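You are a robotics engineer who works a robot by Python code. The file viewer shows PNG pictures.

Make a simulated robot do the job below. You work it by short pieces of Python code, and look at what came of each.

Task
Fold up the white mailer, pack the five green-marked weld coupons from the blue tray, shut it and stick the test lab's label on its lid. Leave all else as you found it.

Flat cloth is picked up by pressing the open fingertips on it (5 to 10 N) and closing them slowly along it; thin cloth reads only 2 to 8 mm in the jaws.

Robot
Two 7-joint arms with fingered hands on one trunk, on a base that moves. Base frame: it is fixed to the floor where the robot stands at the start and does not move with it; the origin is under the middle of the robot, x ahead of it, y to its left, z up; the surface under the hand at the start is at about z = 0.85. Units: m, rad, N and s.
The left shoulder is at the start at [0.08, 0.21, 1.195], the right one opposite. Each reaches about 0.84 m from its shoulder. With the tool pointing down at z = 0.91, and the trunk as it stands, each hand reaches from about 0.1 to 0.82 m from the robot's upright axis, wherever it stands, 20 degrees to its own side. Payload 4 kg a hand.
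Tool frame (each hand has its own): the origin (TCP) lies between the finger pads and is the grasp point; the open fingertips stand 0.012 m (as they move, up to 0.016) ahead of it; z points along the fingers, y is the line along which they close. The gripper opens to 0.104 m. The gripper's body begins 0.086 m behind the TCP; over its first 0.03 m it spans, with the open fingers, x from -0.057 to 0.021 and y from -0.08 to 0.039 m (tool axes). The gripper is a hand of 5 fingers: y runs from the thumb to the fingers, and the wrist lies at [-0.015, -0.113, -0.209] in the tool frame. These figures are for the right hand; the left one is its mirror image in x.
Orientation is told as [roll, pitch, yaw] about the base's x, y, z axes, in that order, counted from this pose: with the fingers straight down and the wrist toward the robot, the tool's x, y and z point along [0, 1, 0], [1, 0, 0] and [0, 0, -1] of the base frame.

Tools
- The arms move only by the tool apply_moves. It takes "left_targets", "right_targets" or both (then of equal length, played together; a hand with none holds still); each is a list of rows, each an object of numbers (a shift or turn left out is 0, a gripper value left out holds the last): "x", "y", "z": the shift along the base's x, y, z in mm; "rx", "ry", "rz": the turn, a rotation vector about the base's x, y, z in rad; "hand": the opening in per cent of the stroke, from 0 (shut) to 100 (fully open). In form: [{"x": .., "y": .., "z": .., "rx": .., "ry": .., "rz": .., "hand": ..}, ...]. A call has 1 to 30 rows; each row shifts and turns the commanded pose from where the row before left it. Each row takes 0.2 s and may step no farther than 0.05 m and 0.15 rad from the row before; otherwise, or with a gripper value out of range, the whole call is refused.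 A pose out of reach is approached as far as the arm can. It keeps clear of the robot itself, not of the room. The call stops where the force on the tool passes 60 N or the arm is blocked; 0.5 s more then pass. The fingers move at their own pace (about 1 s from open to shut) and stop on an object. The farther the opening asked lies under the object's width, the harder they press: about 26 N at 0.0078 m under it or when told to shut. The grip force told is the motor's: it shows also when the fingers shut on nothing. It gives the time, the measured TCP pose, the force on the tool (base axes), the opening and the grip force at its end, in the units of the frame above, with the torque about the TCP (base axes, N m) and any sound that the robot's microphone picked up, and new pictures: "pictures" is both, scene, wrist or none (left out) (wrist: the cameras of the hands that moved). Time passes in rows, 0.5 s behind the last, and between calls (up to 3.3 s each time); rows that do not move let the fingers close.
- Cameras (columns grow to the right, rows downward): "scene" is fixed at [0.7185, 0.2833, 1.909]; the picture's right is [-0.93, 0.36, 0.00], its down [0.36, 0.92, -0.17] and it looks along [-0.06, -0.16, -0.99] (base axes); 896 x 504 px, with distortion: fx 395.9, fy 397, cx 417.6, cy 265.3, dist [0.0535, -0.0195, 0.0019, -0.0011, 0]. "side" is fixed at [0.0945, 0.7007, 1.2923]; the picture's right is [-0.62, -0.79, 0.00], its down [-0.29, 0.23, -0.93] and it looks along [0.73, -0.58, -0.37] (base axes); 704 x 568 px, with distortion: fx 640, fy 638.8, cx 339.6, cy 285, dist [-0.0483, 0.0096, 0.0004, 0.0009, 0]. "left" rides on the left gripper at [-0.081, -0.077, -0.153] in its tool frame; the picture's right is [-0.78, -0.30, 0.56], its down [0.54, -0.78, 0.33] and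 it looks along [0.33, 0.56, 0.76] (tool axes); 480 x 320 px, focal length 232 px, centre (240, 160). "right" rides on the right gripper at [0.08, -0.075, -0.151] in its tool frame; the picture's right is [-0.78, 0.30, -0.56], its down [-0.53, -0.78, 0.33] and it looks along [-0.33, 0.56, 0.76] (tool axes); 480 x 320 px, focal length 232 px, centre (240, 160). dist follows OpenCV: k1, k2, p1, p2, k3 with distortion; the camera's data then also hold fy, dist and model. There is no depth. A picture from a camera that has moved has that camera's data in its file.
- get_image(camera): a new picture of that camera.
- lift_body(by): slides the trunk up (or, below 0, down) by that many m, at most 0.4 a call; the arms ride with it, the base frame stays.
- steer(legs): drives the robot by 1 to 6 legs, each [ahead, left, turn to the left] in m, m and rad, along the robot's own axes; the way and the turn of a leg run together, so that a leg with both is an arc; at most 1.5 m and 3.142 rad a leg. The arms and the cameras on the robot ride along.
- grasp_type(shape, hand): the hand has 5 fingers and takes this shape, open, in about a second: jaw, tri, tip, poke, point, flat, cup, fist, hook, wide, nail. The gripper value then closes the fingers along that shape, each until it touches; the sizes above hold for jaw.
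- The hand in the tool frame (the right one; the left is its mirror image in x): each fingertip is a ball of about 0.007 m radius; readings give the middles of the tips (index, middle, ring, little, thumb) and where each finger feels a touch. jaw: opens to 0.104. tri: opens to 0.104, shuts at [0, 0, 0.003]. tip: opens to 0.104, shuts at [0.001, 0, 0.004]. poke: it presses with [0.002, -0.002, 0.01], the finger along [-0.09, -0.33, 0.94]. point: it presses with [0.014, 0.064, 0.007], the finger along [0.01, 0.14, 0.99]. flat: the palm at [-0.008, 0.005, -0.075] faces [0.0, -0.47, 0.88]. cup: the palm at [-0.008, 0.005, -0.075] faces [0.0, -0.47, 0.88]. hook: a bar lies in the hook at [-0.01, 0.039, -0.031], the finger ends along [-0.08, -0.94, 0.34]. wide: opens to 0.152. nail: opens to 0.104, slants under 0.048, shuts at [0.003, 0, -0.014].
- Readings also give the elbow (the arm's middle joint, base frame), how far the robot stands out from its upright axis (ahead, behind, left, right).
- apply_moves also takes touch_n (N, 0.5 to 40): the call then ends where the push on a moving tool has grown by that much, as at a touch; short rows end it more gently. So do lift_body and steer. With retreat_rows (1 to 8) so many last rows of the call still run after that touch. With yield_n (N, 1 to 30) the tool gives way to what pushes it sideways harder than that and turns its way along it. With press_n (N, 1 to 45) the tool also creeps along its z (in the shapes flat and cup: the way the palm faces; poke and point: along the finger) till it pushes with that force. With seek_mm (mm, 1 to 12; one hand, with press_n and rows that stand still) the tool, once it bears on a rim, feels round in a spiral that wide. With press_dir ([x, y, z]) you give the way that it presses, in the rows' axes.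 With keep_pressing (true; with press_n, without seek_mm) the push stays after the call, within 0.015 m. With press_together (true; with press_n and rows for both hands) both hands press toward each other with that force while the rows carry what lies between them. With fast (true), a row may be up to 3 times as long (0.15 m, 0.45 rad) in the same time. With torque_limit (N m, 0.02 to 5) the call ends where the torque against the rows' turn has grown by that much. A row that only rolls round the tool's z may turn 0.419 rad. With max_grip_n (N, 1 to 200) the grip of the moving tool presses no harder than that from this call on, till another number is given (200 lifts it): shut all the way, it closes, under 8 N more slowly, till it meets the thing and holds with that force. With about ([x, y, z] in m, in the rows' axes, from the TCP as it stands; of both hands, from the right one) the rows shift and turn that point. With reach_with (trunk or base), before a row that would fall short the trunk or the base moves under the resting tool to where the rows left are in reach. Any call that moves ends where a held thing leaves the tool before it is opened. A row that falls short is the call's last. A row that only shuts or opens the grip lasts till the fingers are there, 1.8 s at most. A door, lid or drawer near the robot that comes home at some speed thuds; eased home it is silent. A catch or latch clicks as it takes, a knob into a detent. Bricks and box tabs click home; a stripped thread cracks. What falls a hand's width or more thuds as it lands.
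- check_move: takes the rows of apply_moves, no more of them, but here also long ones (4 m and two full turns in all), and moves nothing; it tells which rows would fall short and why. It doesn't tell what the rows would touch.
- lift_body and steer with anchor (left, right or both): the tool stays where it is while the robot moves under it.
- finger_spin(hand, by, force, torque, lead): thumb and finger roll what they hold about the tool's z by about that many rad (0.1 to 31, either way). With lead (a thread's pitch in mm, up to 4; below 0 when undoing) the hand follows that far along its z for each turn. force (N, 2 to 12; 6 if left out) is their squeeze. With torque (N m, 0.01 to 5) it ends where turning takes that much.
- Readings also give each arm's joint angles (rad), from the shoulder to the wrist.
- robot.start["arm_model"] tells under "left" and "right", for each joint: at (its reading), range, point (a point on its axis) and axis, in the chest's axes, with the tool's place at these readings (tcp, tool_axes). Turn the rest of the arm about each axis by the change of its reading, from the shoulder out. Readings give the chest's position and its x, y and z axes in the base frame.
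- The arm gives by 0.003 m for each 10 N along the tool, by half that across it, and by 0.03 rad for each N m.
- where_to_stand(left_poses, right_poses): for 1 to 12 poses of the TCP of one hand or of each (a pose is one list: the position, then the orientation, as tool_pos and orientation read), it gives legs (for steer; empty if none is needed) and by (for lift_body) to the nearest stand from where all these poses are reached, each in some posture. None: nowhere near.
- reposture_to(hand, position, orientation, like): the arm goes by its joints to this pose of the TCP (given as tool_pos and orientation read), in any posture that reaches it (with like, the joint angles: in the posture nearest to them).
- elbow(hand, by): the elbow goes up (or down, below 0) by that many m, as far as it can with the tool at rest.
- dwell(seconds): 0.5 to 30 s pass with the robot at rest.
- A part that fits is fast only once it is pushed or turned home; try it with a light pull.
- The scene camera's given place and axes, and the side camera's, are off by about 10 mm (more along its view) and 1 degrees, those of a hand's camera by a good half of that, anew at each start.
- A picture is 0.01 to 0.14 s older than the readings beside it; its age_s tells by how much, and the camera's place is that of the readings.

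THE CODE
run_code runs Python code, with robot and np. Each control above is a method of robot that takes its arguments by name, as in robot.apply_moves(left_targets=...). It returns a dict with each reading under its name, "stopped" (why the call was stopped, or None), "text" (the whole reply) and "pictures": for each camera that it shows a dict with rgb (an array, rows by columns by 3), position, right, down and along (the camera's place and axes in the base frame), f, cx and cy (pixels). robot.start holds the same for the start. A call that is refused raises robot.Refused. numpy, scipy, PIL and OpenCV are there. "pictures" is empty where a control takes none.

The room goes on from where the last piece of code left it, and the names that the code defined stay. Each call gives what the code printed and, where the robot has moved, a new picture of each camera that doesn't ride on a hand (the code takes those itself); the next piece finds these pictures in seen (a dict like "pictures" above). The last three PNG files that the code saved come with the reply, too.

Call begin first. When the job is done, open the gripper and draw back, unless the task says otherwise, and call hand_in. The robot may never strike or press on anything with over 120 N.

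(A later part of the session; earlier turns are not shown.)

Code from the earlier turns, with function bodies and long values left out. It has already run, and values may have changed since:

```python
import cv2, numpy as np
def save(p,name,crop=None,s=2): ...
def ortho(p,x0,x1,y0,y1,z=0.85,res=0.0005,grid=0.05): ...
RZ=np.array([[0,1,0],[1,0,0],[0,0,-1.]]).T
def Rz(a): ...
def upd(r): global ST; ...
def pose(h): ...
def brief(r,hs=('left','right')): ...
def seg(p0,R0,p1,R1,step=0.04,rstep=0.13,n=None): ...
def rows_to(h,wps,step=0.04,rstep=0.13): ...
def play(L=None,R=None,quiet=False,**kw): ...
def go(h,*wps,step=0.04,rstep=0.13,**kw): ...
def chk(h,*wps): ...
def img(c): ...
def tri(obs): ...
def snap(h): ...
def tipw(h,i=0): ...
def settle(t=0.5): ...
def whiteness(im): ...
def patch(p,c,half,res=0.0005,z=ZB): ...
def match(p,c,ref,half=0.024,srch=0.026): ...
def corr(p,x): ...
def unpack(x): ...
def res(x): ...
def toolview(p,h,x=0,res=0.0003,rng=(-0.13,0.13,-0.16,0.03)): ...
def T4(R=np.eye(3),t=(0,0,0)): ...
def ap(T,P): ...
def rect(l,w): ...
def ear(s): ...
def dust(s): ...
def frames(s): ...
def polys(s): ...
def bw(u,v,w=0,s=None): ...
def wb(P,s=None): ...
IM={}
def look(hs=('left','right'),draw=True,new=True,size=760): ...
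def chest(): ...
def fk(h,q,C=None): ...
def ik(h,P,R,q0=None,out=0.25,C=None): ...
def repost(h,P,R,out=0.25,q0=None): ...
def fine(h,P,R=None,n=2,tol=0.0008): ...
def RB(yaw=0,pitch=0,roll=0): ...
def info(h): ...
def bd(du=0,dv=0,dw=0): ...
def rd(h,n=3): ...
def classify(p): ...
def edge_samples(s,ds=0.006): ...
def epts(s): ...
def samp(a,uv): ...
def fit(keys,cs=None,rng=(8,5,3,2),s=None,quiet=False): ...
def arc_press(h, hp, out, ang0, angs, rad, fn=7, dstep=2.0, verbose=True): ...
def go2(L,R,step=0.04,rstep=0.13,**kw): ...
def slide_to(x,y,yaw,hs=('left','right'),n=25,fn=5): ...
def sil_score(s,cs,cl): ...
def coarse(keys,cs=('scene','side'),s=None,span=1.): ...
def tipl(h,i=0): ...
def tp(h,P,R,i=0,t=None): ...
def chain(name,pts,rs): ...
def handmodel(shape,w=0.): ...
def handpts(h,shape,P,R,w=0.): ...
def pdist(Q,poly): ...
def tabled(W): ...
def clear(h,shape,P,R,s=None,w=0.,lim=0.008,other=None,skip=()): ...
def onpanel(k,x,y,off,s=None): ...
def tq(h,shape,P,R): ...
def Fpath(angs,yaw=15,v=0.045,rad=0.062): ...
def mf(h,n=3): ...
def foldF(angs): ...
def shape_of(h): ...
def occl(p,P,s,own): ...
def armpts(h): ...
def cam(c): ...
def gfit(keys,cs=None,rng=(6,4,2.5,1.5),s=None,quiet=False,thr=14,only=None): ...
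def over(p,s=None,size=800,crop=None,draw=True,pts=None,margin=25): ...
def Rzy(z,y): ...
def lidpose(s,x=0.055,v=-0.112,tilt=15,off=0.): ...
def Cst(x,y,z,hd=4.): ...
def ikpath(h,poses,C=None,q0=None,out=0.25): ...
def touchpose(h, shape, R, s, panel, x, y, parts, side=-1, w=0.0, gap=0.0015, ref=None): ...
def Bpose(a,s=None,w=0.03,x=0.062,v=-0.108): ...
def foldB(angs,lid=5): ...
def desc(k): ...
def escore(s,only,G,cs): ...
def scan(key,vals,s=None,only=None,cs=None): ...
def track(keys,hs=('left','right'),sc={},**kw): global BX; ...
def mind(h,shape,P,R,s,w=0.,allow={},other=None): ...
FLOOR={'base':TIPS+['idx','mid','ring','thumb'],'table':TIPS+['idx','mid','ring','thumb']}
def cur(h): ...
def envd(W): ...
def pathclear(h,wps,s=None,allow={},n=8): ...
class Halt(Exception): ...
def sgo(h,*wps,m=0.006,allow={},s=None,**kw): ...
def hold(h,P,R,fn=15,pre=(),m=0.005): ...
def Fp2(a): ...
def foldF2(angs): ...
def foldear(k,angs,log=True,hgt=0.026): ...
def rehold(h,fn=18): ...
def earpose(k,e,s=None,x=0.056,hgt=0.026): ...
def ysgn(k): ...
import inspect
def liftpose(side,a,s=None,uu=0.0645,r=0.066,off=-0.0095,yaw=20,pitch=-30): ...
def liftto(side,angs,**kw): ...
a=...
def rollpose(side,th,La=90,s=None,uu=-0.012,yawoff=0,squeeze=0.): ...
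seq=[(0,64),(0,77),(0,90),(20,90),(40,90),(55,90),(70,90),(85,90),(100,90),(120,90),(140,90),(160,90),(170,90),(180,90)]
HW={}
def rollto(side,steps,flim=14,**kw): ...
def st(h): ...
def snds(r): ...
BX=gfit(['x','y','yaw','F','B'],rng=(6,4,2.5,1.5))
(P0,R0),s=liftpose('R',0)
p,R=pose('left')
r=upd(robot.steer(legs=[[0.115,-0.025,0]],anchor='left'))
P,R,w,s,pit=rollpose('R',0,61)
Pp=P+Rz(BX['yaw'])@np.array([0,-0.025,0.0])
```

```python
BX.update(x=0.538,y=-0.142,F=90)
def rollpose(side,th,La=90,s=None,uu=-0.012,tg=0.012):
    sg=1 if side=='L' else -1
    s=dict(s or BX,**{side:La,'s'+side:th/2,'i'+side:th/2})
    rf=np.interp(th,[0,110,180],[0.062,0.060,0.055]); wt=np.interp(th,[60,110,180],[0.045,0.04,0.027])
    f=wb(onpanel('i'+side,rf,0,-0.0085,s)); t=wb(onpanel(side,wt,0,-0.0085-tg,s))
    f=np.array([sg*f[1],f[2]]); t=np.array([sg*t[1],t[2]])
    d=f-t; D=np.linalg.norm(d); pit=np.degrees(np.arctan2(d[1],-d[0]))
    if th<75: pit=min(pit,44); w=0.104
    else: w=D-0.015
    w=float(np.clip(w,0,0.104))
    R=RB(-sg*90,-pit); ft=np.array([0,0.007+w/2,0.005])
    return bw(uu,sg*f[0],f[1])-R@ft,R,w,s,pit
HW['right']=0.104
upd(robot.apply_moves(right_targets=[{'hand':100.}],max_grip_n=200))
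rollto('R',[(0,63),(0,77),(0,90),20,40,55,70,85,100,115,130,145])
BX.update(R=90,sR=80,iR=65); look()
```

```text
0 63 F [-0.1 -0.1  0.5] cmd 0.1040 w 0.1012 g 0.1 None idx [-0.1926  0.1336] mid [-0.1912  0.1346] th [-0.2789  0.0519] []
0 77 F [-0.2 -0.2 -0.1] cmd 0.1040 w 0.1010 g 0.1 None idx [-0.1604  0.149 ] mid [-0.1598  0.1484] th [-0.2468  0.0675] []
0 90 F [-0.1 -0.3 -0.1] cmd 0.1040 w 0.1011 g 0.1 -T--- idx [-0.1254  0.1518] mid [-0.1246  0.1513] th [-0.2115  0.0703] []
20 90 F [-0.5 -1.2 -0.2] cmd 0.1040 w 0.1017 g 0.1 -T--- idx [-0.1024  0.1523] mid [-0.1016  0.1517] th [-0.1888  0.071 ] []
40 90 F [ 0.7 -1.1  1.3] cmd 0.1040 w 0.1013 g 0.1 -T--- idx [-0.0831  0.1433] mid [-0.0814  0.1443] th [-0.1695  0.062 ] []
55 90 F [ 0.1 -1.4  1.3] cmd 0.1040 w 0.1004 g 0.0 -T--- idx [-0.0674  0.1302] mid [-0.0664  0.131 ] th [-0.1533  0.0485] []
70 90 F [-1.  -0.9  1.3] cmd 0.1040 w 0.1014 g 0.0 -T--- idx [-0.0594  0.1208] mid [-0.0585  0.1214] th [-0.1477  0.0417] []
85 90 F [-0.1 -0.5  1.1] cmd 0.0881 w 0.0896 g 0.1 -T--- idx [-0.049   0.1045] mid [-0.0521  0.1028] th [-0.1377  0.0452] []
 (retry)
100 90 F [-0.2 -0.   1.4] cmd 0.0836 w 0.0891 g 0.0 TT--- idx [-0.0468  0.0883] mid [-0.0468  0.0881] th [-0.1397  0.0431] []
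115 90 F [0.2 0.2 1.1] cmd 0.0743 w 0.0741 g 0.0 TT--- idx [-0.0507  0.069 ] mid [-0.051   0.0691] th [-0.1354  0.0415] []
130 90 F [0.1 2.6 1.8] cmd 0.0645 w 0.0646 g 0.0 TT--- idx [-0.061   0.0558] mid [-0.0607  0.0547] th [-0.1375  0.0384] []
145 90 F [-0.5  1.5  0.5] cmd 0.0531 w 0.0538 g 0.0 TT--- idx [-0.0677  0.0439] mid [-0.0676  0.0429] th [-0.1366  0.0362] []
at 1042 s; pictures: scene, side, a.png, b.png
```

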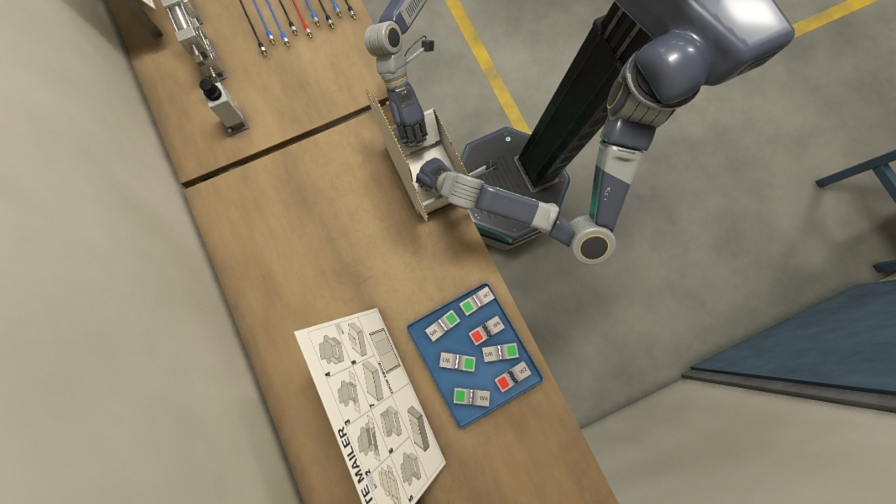

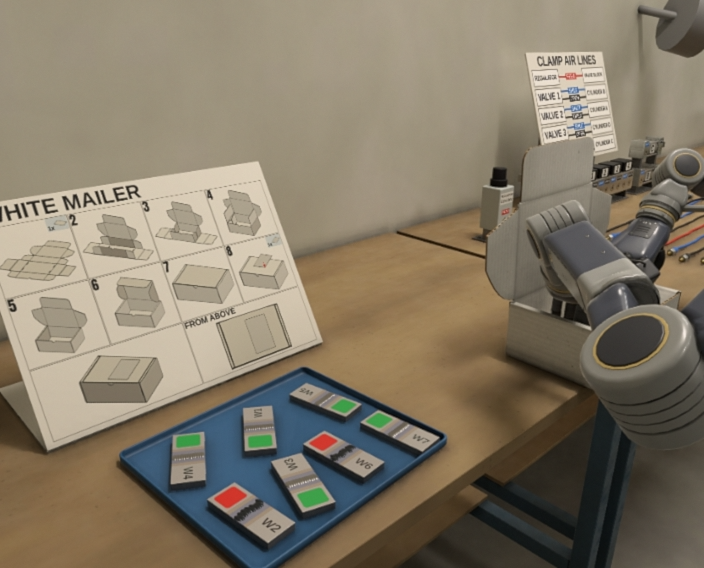

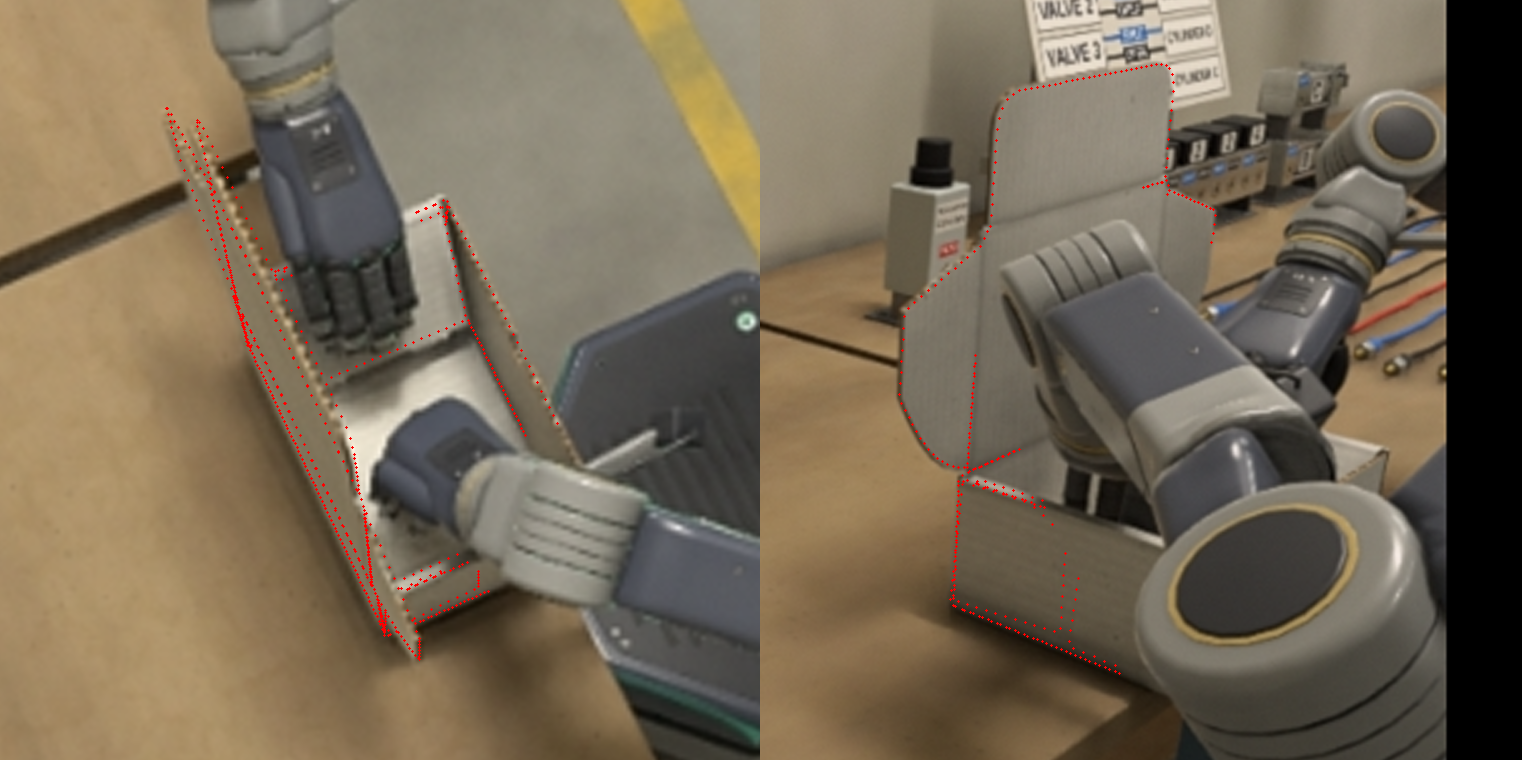

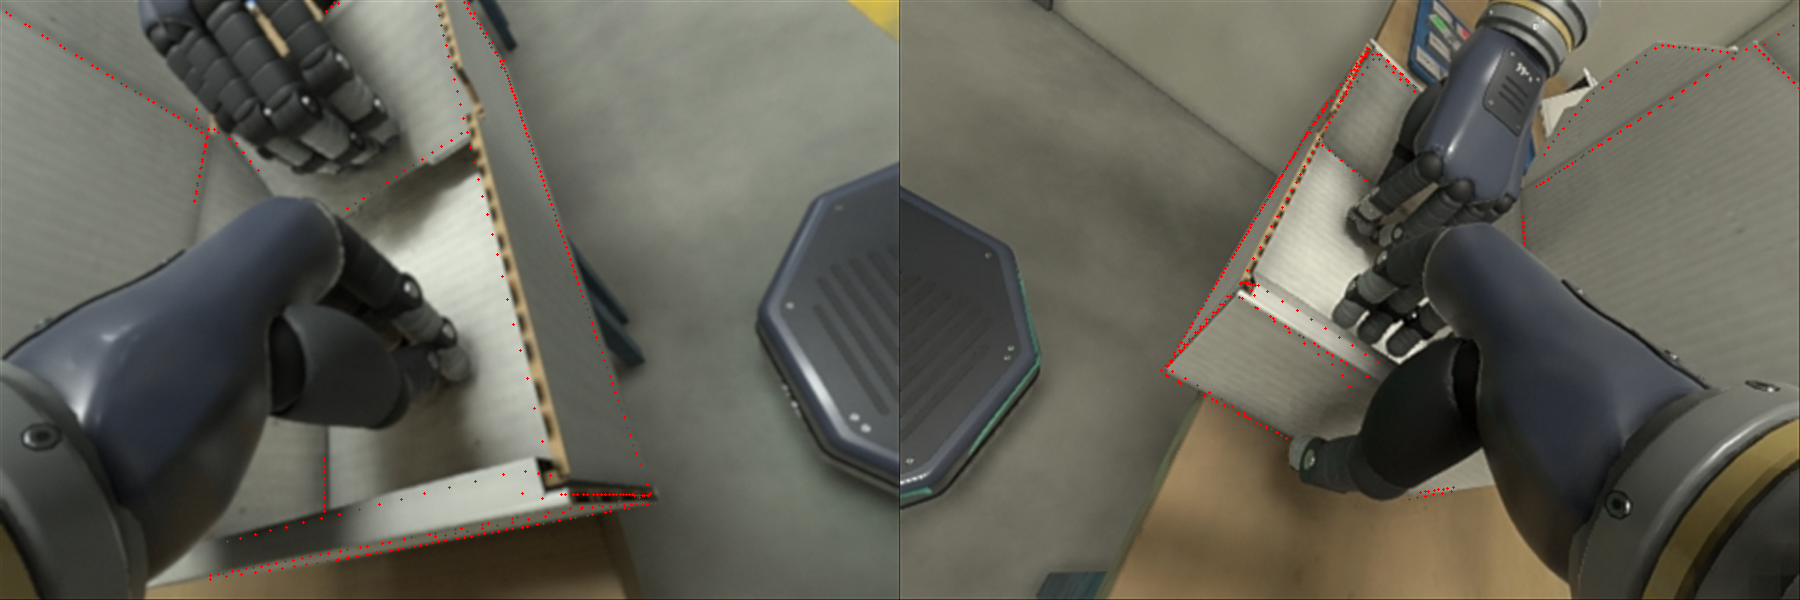

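```python
r=go('right',(bw(-0.012,-0.105,0.035),RB(90,-3)),step=0.004,rstep=0.04,quiet=True); print(r['stopped'],snds(r)); st('right')
r=go('right',(bw(-0.012,-0.109,0.030),RB(90,0),0.030/0.104*100),step=0.004,rstep=0.04,quiet=True); print(r['stopped'],snds(r)); st('right')
r=upd(robot.apply_moves(right_targets=[dict(bd(0,-1,0),hand=0.)]+[{'x':0.}]*4)); print(r['stopped'],snds(r)); st('right')
save(cam('left'),'c.png',(130,20,270,140),7)
r=upd(robot.apply_moves(right_targets=[{'hand':40.}]+[{'x':0.}]*3)); print(r['stopped'],snds(r)); st('right')
save(cam('left'),'d.png',(130,20,270,140),7)
```

```text
None []
F [0.7 1.3 2. ] w 0.0525 g 0.1 TT--- tcp [-0.0125 -0.1046  0.0353] idx [-0.0709  0.0335] mid [-0.0716  0.0334] th [-0.1395  0.0301] []
None []
F [ 0.   2.4 -0.5] w 0.0316 g 10.7 TT--T tcp [-0.011  -0.1088  0.0303] idx [-0.0853  0.0268] mid [-0.0851  0.0268] th [-0.125   0.0298] []
None []
F [-0.8 -2.8 -0.1] w 0.0157 g 26.5 TT--T tcp [-0.012  -0.1133  0.0292] idx [-0.1018  0.0273] mid [-0.101   0.0266] th [-0.121   0.0294] []
None ['heard: click, click, click, click, click, click']
F [-0.5 -0.5 -0.2] w 0.0406 g 0.0 None tcp [-0.0116 -0.115   0.0297] idx [-0.0872  0.0252] mid [-0.0885  0.0247] th [-0.143   0.0271] []
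at 1051 s; pictures: scene, side, c.png, d.png
```

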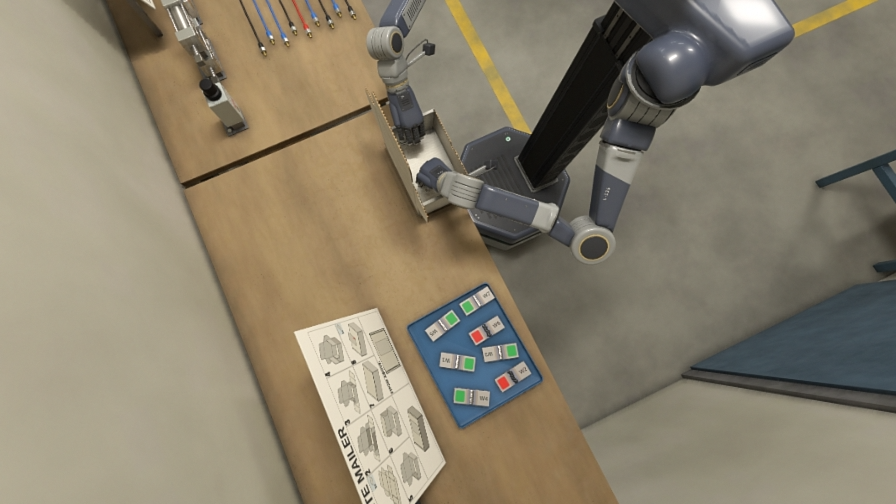

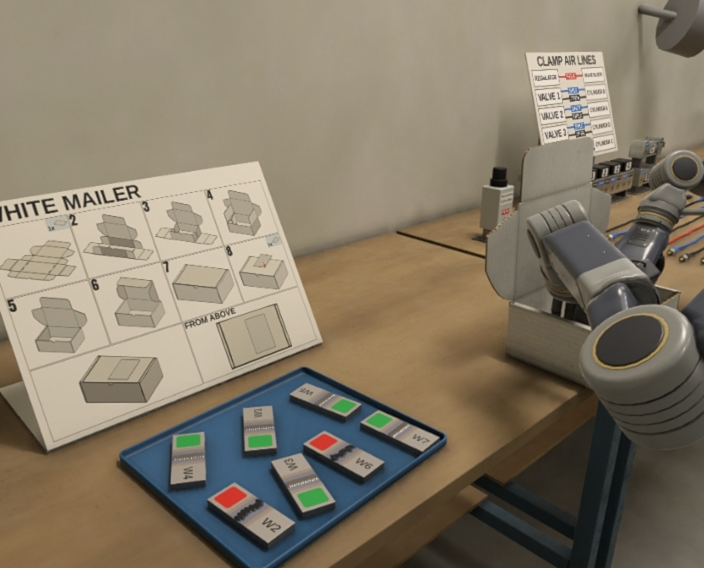

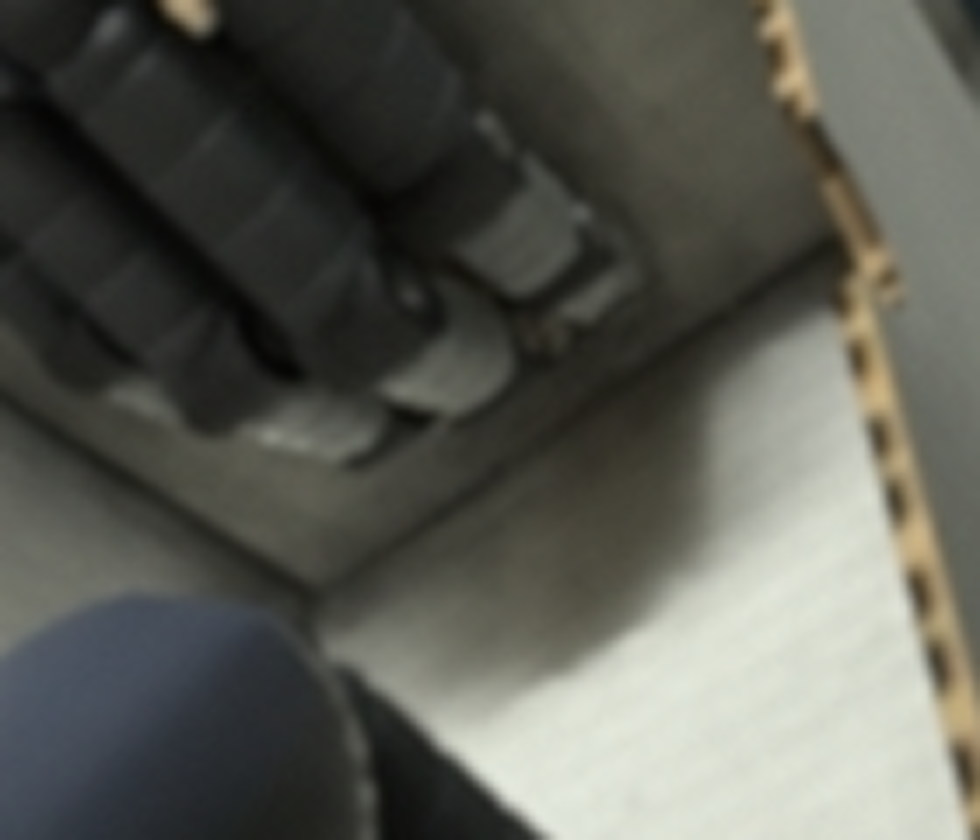

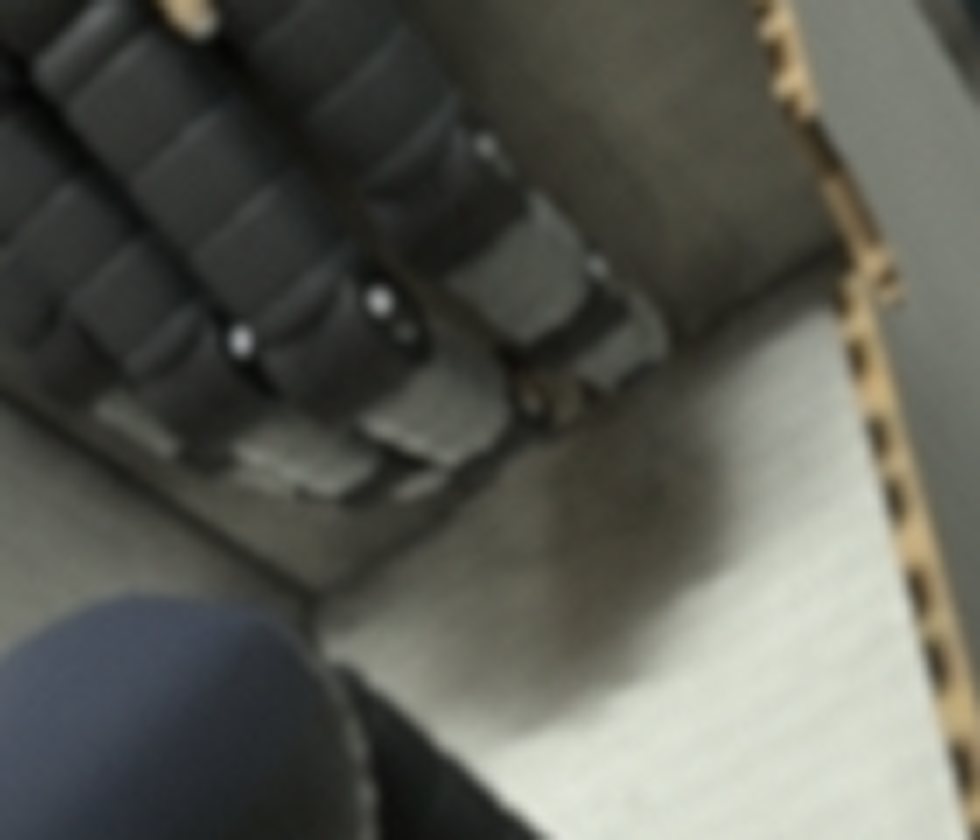

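```python
_upd0=upd
def upd(r):
    if r.get('heard'): print('   [heard t=%s] %s'%(r.get('t'),r['heard']))
    return _upd0(r)
BX.update(R=90,sR=90,iR=90)
P=bw(-0.012,-0.111,0.021); R=RB(90,0)
r=go('right',(P,R),step=0.004,quiet=True); fine('right',P,R,n=1)
r=upd(robot.apply_moves(right_targets=[{'hand':0.}]+[{'x':0.}]*4)); st('right'); st('right')
r=upd(robot.apply_moves(right_targets=[{'hand':50.}]+[{'x':0.}]*3)); st('right'); st('right')
p,R=pose('right'); r=go('right',(p+[0,0,0.1],None),quiet=True)
track(['x','y','yaw','R','L','F','B'])
```

```text
F [1.4 3.2 1.3] w 0.0000 g 25.9 TTTTT tcp [-0.0142 -0.1096  0.022 ] idx [-0.1047  0.0171] mid [-0.1038  0.0191] th [-0.1229  0.0186] []
F [1.3 2.7 1.8] w 0.0000 g 25.9 TTTTT tcp [-0.0142 -0.1096  0.022 ] idx [-0.1047  0.0171] mid [-0.1038  0.0191] th [-0.1229  0.0186] []
F [-0.   0.  -0.2] w 0.0526 g 0.1 None tcp [-0.0127 -0.112   0.0214] idx [-0.0784  0.0172] mid [-0.0791  0.0169] th [-0.147   0.0177] []
F [ 0.2  0.2 -0.2] w 0.0526 g 0.1 None tcp [-0.0127 -0.112   0.0214] idx [-0.0784  0.0172] mid [-0.0791  0.0169] th [-0.147   0.0177] []
{'x': 0.5375, 'y': -0.1418, 'yaw': 3.8, 'R': 90.4, 'L': 90.6, 'F': 89.6, 'B': 85.6} n [495, 182, 401, 389] med 0.47
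at 1062 s; pictures: scene, side, a.png, b.png
```

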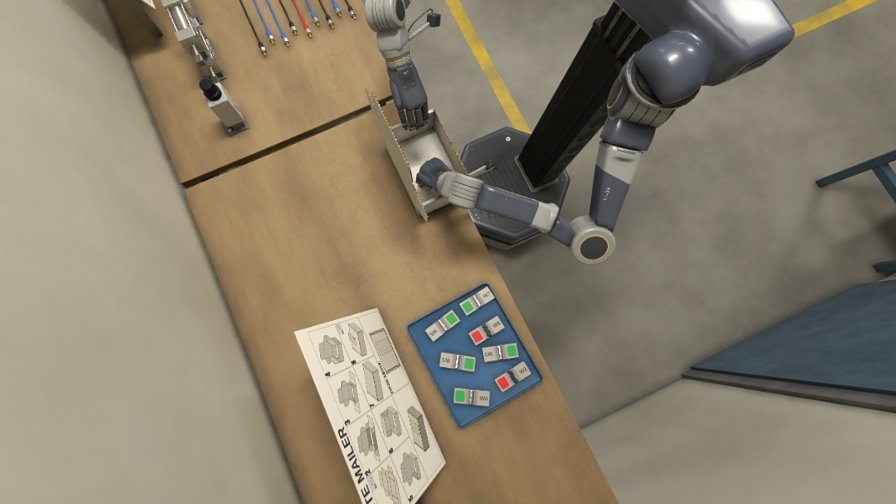

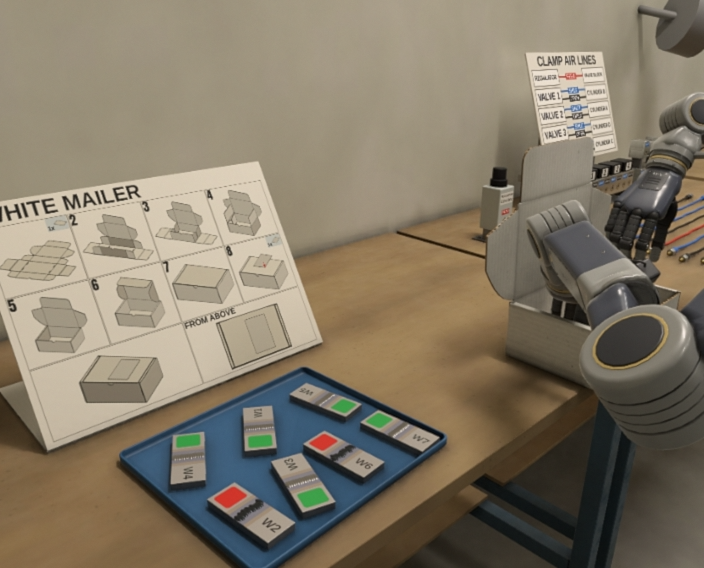

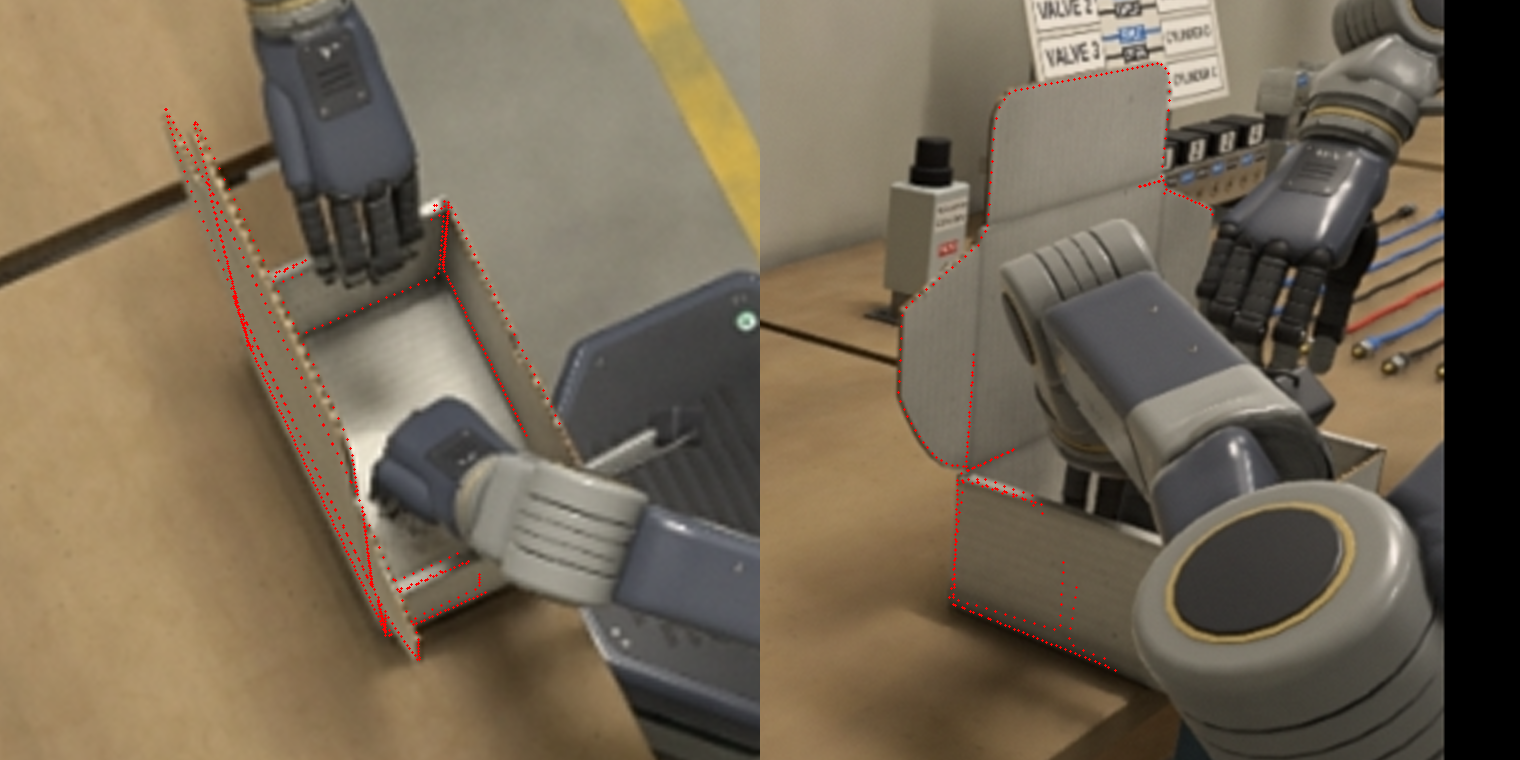

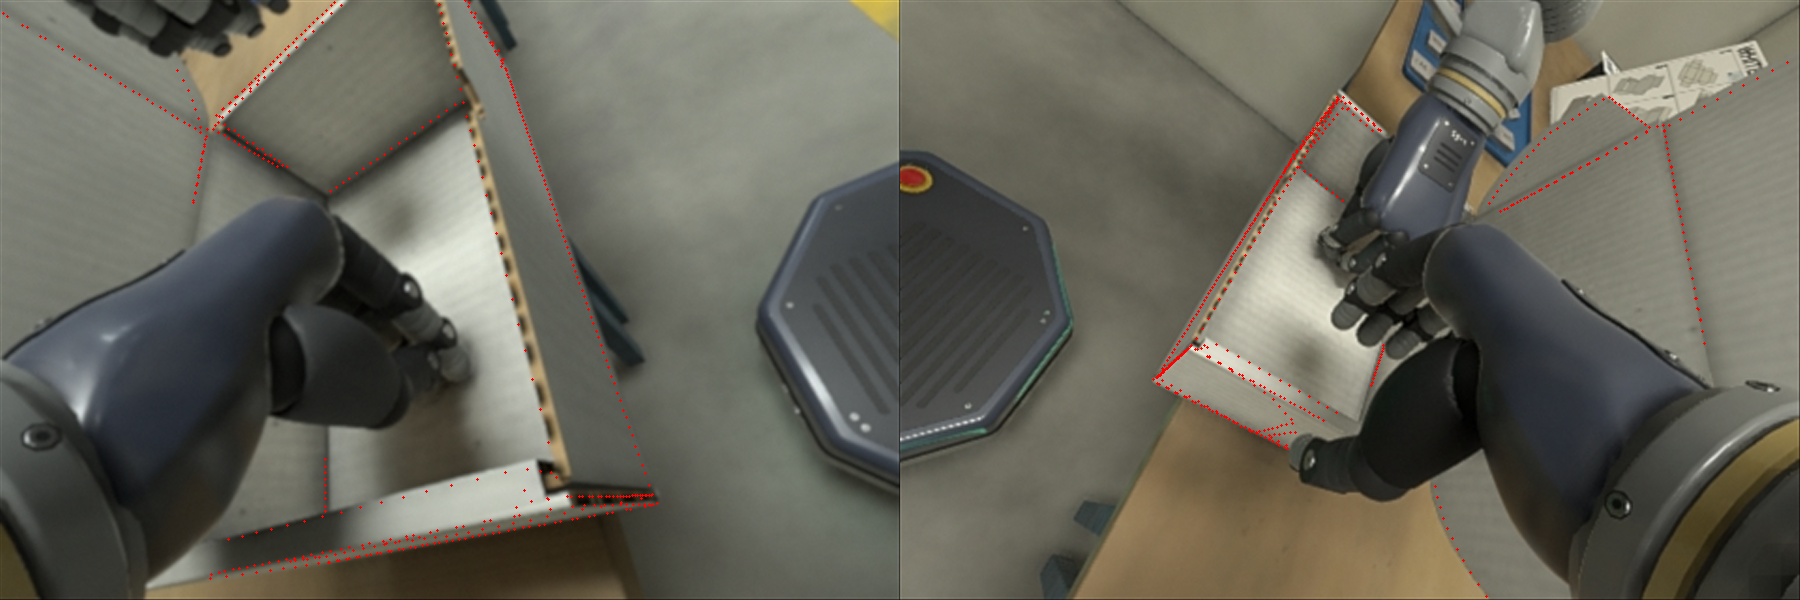

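```python
BX.update(L=90,R=90)
p,R=pose('left'); go('left',(p+[0,0,0.02],None),quiet=True)
sgo('left',(bw(-0.015,0.05,0.14),RB(-80,0)),(bw(-0.06,0.27,0.18),RB(-60,0)),allow=FLOOR)
P=bw(-0.016,-0.1115,0.035); R=RB(90,0)
sgo('right',(P,R),m=0.004,step=0.02); fine('right',P,R)
r=upd(robot.apply_moves(right_targets=[{'hand':0.}]+[{'x':0.}]*4,max_grip_n=15)); st('right')
print(chk('right',(P+Rz(BX['yaw'])@np.array([0.05,0,0]),R)))
r=play(R=[bd(2.5,0,0)]*20,quiet=True); st('right')
r=upd(robot.apply_moves(right_targets=[{'hand':50.}]+[{'x':0.}]*2,max_grip_n=200)); st('right')
p,R=pose('right'); go('right',(p+[0,0,0.09],None),quiet=True)
d=Rz(BX['yaw'])@np.array([0.05,0,0]); BX['x']+=d[0]; BX['y']+=d[1]
track(['x','y','yaw','B'])
```

```text
left ok (0.016, 'sL:thumb', 0, 0.12) elbow [0.16 0.29 1.09] [1.452, 1.159, -1.145, 1.876, 1.705, -1.588, -0.677]
right ok (0.0172, 'eFR:thumbT', 0, 0.62) elbow [ 0.35 -0.59  1.05] [0.859, 0.983, -1.499, 1.646, 1.478, -1.239, -0.897]
F [-0.  -0.3  1. ] w 0.0010 g 14.8 TT-TT tcp [-0.0154 -0.1126  0.0347] idx [-0.1075  0.0295] mid [-0.1057  0.0315] th [-0.1264  0.0315] []
every row is in reach
right fingertips at the last pose, as now bent (base frame): [[0.572, -0.245, 0.88], [0.59, -0.243, 0.882], [0.606, -0.241, 0.886], [0.622, -0.243, 0.897], [0.58, -0.263, 0.882]]
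F [-0.1 -0.2  0. ] w 0.0008 g 15.1 TTTTT tcp [ 0.0349 -0.1105  0.0348] idx [-0.104   0.0295] mid [-0.1048  0.0307] th [-0.1243  0.0321] []
F [-0.4  0.   0.4] w 0.0519 g 0.0 None tcp [ 0.0348 -0.1104  0.035 ] idx [-0.0772  0.0315] mid [-0.0772  0.0308] th [-0.144   0.0321] []
{'x': 0.5913, 'y': -0.1398, 'yaw': 1.5, 'B': 85.3} n [843, 420, 488, 475] med 0.42
at 1081 s; pictures: scene, side, a.png, b.png
```

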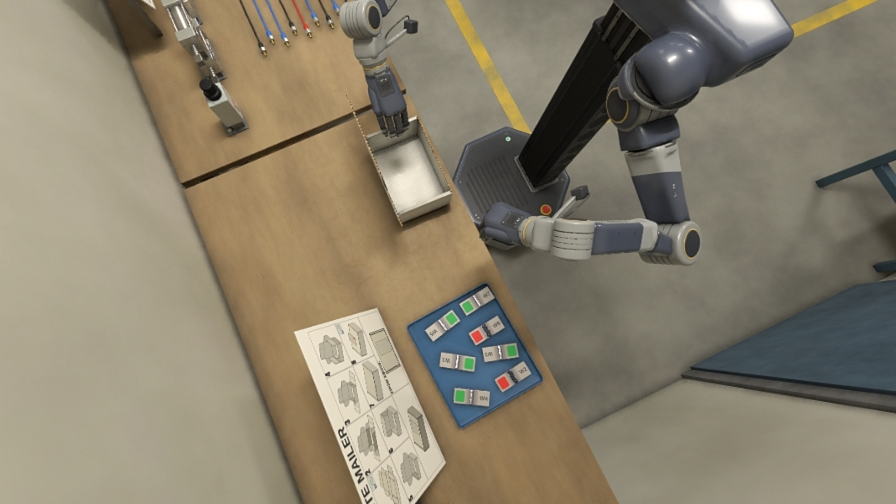

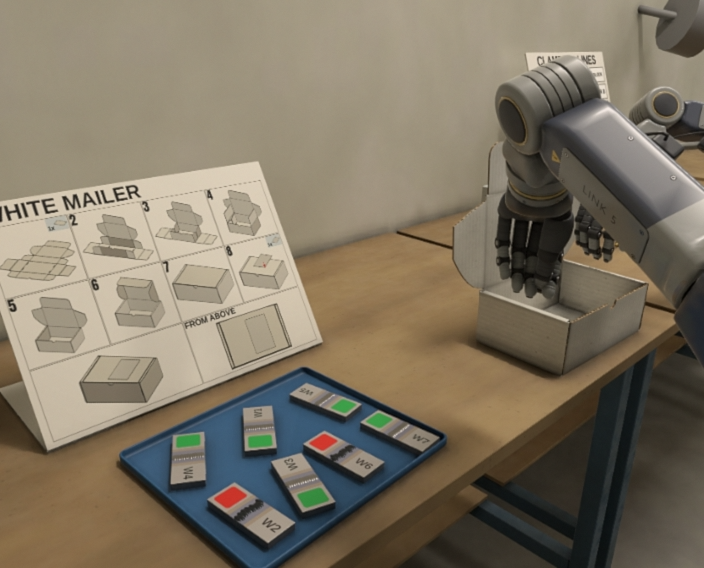

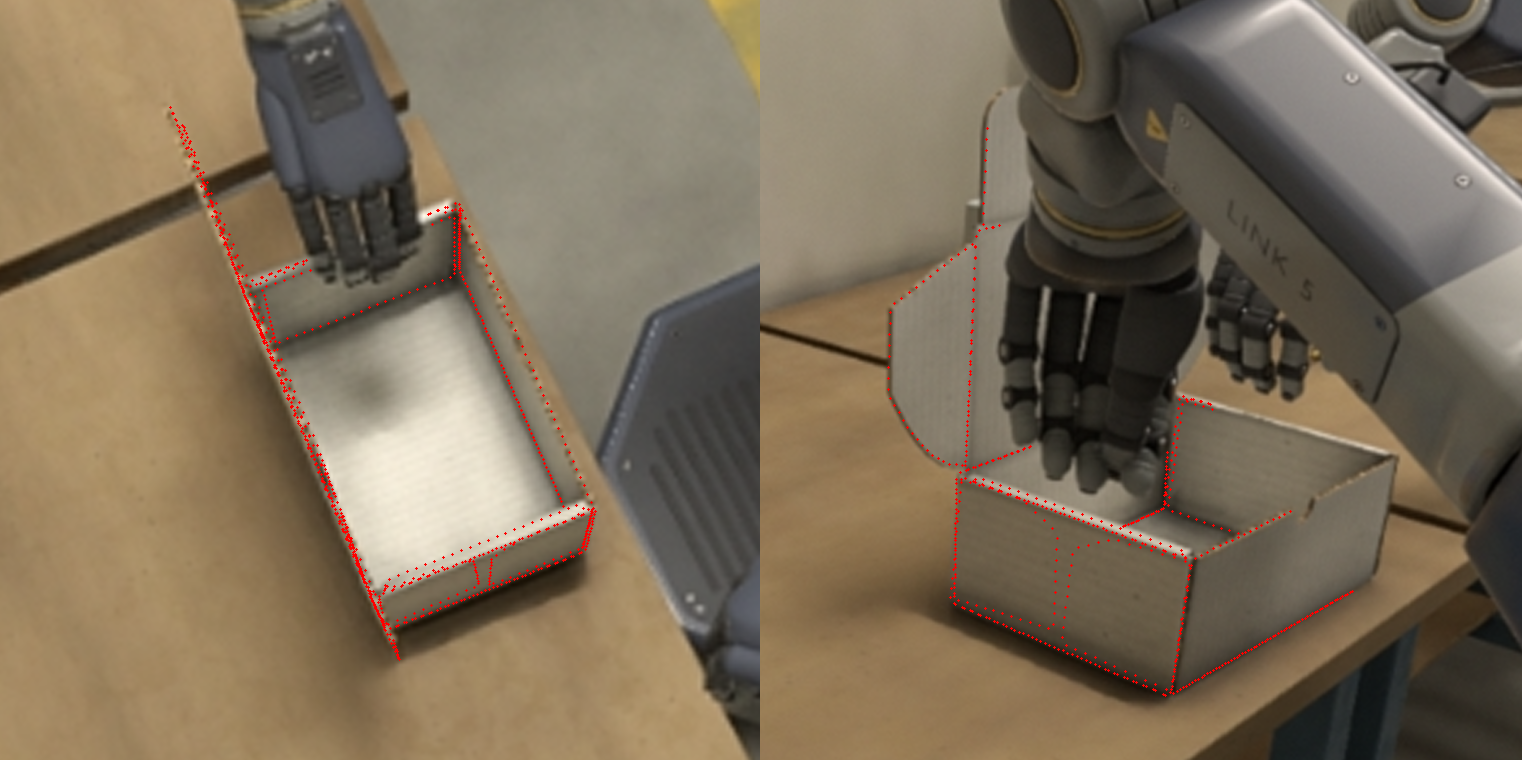

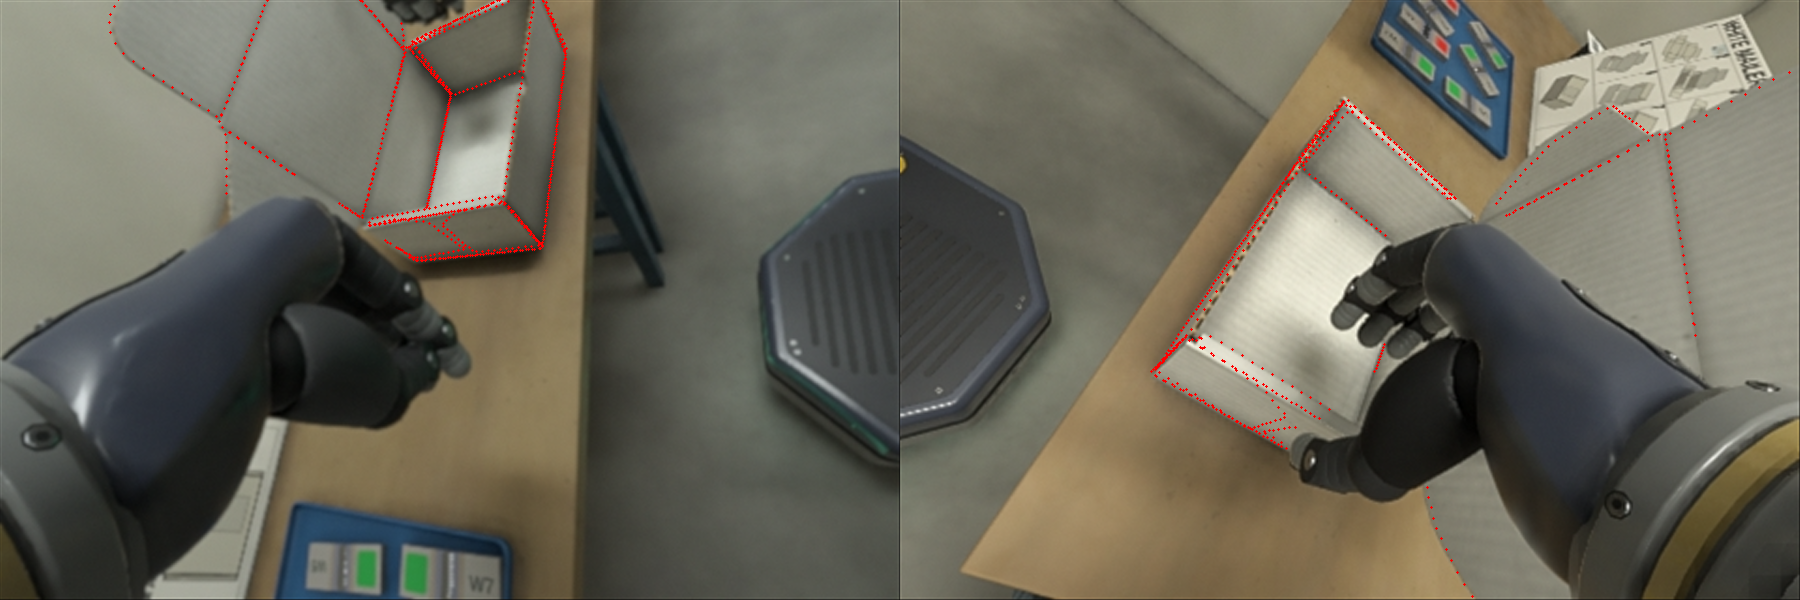

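```python
sgo('right',(bw(-0.05,-0.2,0.17),RB(70,0)),([0.36,-0.45,1.05],RB(30,-10)))
upd(robot.apply_moves(left_targets=[{'hand':60.}]))
r=upd(robot.steer(legs=[[0.0,0.22,0]],anchor='left')); brief(r); print([l for l in r['text'].split('\n') if l.startswith(('robot x','chest'))])
print(r['left_joint angles'],r['left_elbow'])
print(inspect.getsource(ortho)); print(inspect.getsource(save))
S=cam('scene'); D=cam('side')
a=ortho(S,0.45,0.77,0.19,0.55,0.862,0.0004,0.05); b=ortho(D,0.45,0.77,0.19,0.55,0.862,0.0004,0.05)
print(type(a))
```

```text
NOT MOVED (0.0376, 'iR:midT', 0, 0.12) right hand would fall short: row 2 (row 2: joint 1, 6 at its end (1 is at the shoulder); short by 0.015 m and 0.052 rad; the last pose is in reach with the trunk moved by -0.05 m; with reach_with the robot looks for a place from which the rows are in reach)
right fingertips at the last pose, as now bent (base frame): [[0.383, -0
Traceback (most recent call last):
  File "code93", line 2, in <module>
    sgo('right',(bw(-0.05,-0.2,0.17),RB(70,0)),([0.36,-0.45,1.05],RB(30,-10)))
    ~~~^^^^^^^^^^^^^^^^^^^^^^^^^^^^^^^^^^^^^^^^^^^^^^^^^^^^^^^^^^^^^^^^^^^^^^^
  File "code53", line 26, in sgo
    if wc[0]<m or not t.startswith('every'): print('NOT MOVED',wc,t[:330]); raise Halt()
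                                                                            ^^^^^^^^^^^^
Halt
at 1081 s; pictures: scene, side
```

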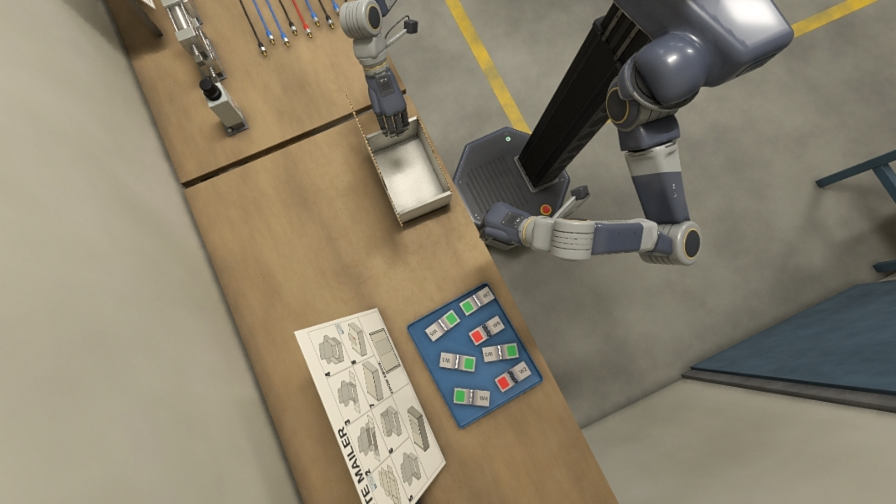

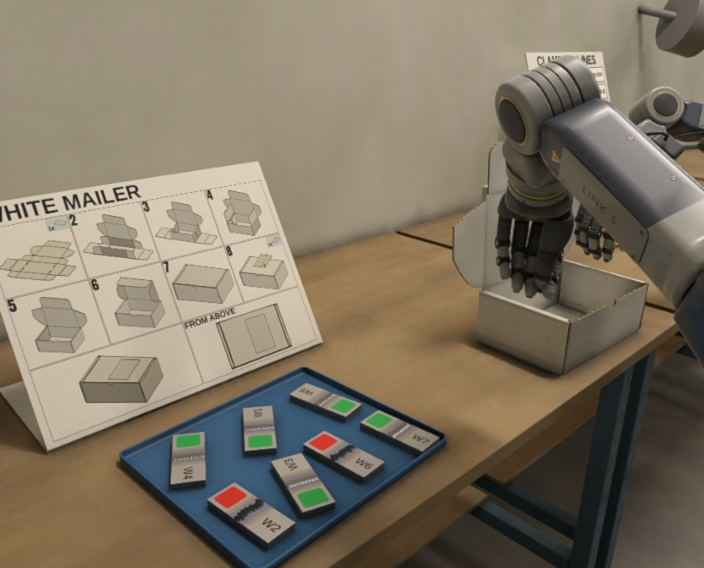

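```python
sgo('right',(bw(-0.05,-0.2,0.17),RB(70,0)),([0.5,-0.62,1.05],RB(20,-20)))
upd(robot.apply_moves(left_targets=[{'hand':60.}]))
r=upd(robot.steer(legs=[[0.0,0.22,0]],anchor='left')); brief(r); print([l for l in r['text'].split('\n') if l.startswith(('robot x','chest'))])
print(r['left_joint angles'],r['left_elbow'])
```

```text
right ok (0.0376, 'iR:midT', 0, 0.12) elbow [ 0.15 -0.6   0.99] [1.766, 0.756, -0.756, 1.852, 1.457, -1.583, -0.641]
t=1090.1 stop=None
 l p=[0.4666, 0.1182, 1.0337] o=[-0.1, 0.2, -56.7] F=[0.1, -0.1, 0.0] w=0.0644 g=0.1
 r p=[0.4819, -0.4011, 1.0512] o=[-0.1, -20.0, 21.3] F=[0.4, 0.4, 0.9] w=0.0519 g=0.0
['robot x, y, heading: [0.086, 0.0264, 0.061]', 'chest position: [0.0867, 0.0223, 1.2201]', 'chest axes: [[0.9982, 0.0598, -0.0017], [-0.0598, 0.9982, 0.0007], [0.0017, -0.0006, 1.0]]']
[0.862, 1.253, -1.269, 2.096, 1.367, -1.344, 0.101] [0.3078, 0.4737, 1.1237]
at 1090 s; pictures: scene, side
```

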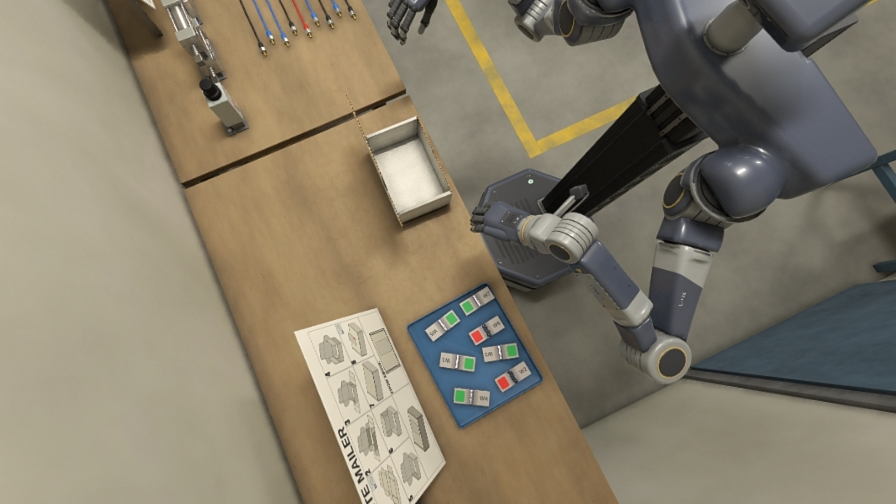

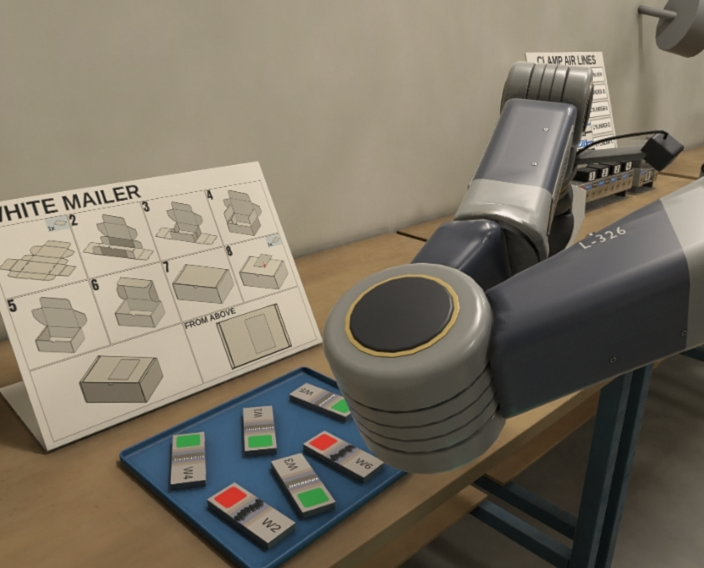

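```python
S=cam('scene'); D=IM['side']
sgo('left',([0.53,0.33,1.02],Rz(-45)@RZ))
settle(); W1=cam('left')
a=ortho(S,0.45,0.77,0.19,0.55,0.862,0.0005,0.05); b=ortho(D,0.45,0.77,0.19,0.55,0.862,0.0005,0.05); c=ortho(W1,0.45,0.77,0.19,0.55,0.862,0.0005,0.05)
save(np.hstack([a,b]),'a.png',None,1); save(c,'b.png',None,1); save(W1,'c.png',None,2)
```

```text
left ok (0.141, 'env:idxT', 0, 1.0) elbow [0.2  0.51 1.1 ] [1.265, 1.199, -1.176, 1.724, 1.553, -1.419, -0.49]
at 1092 s; pictures: scene, side, a.png, b.png, c.png
```

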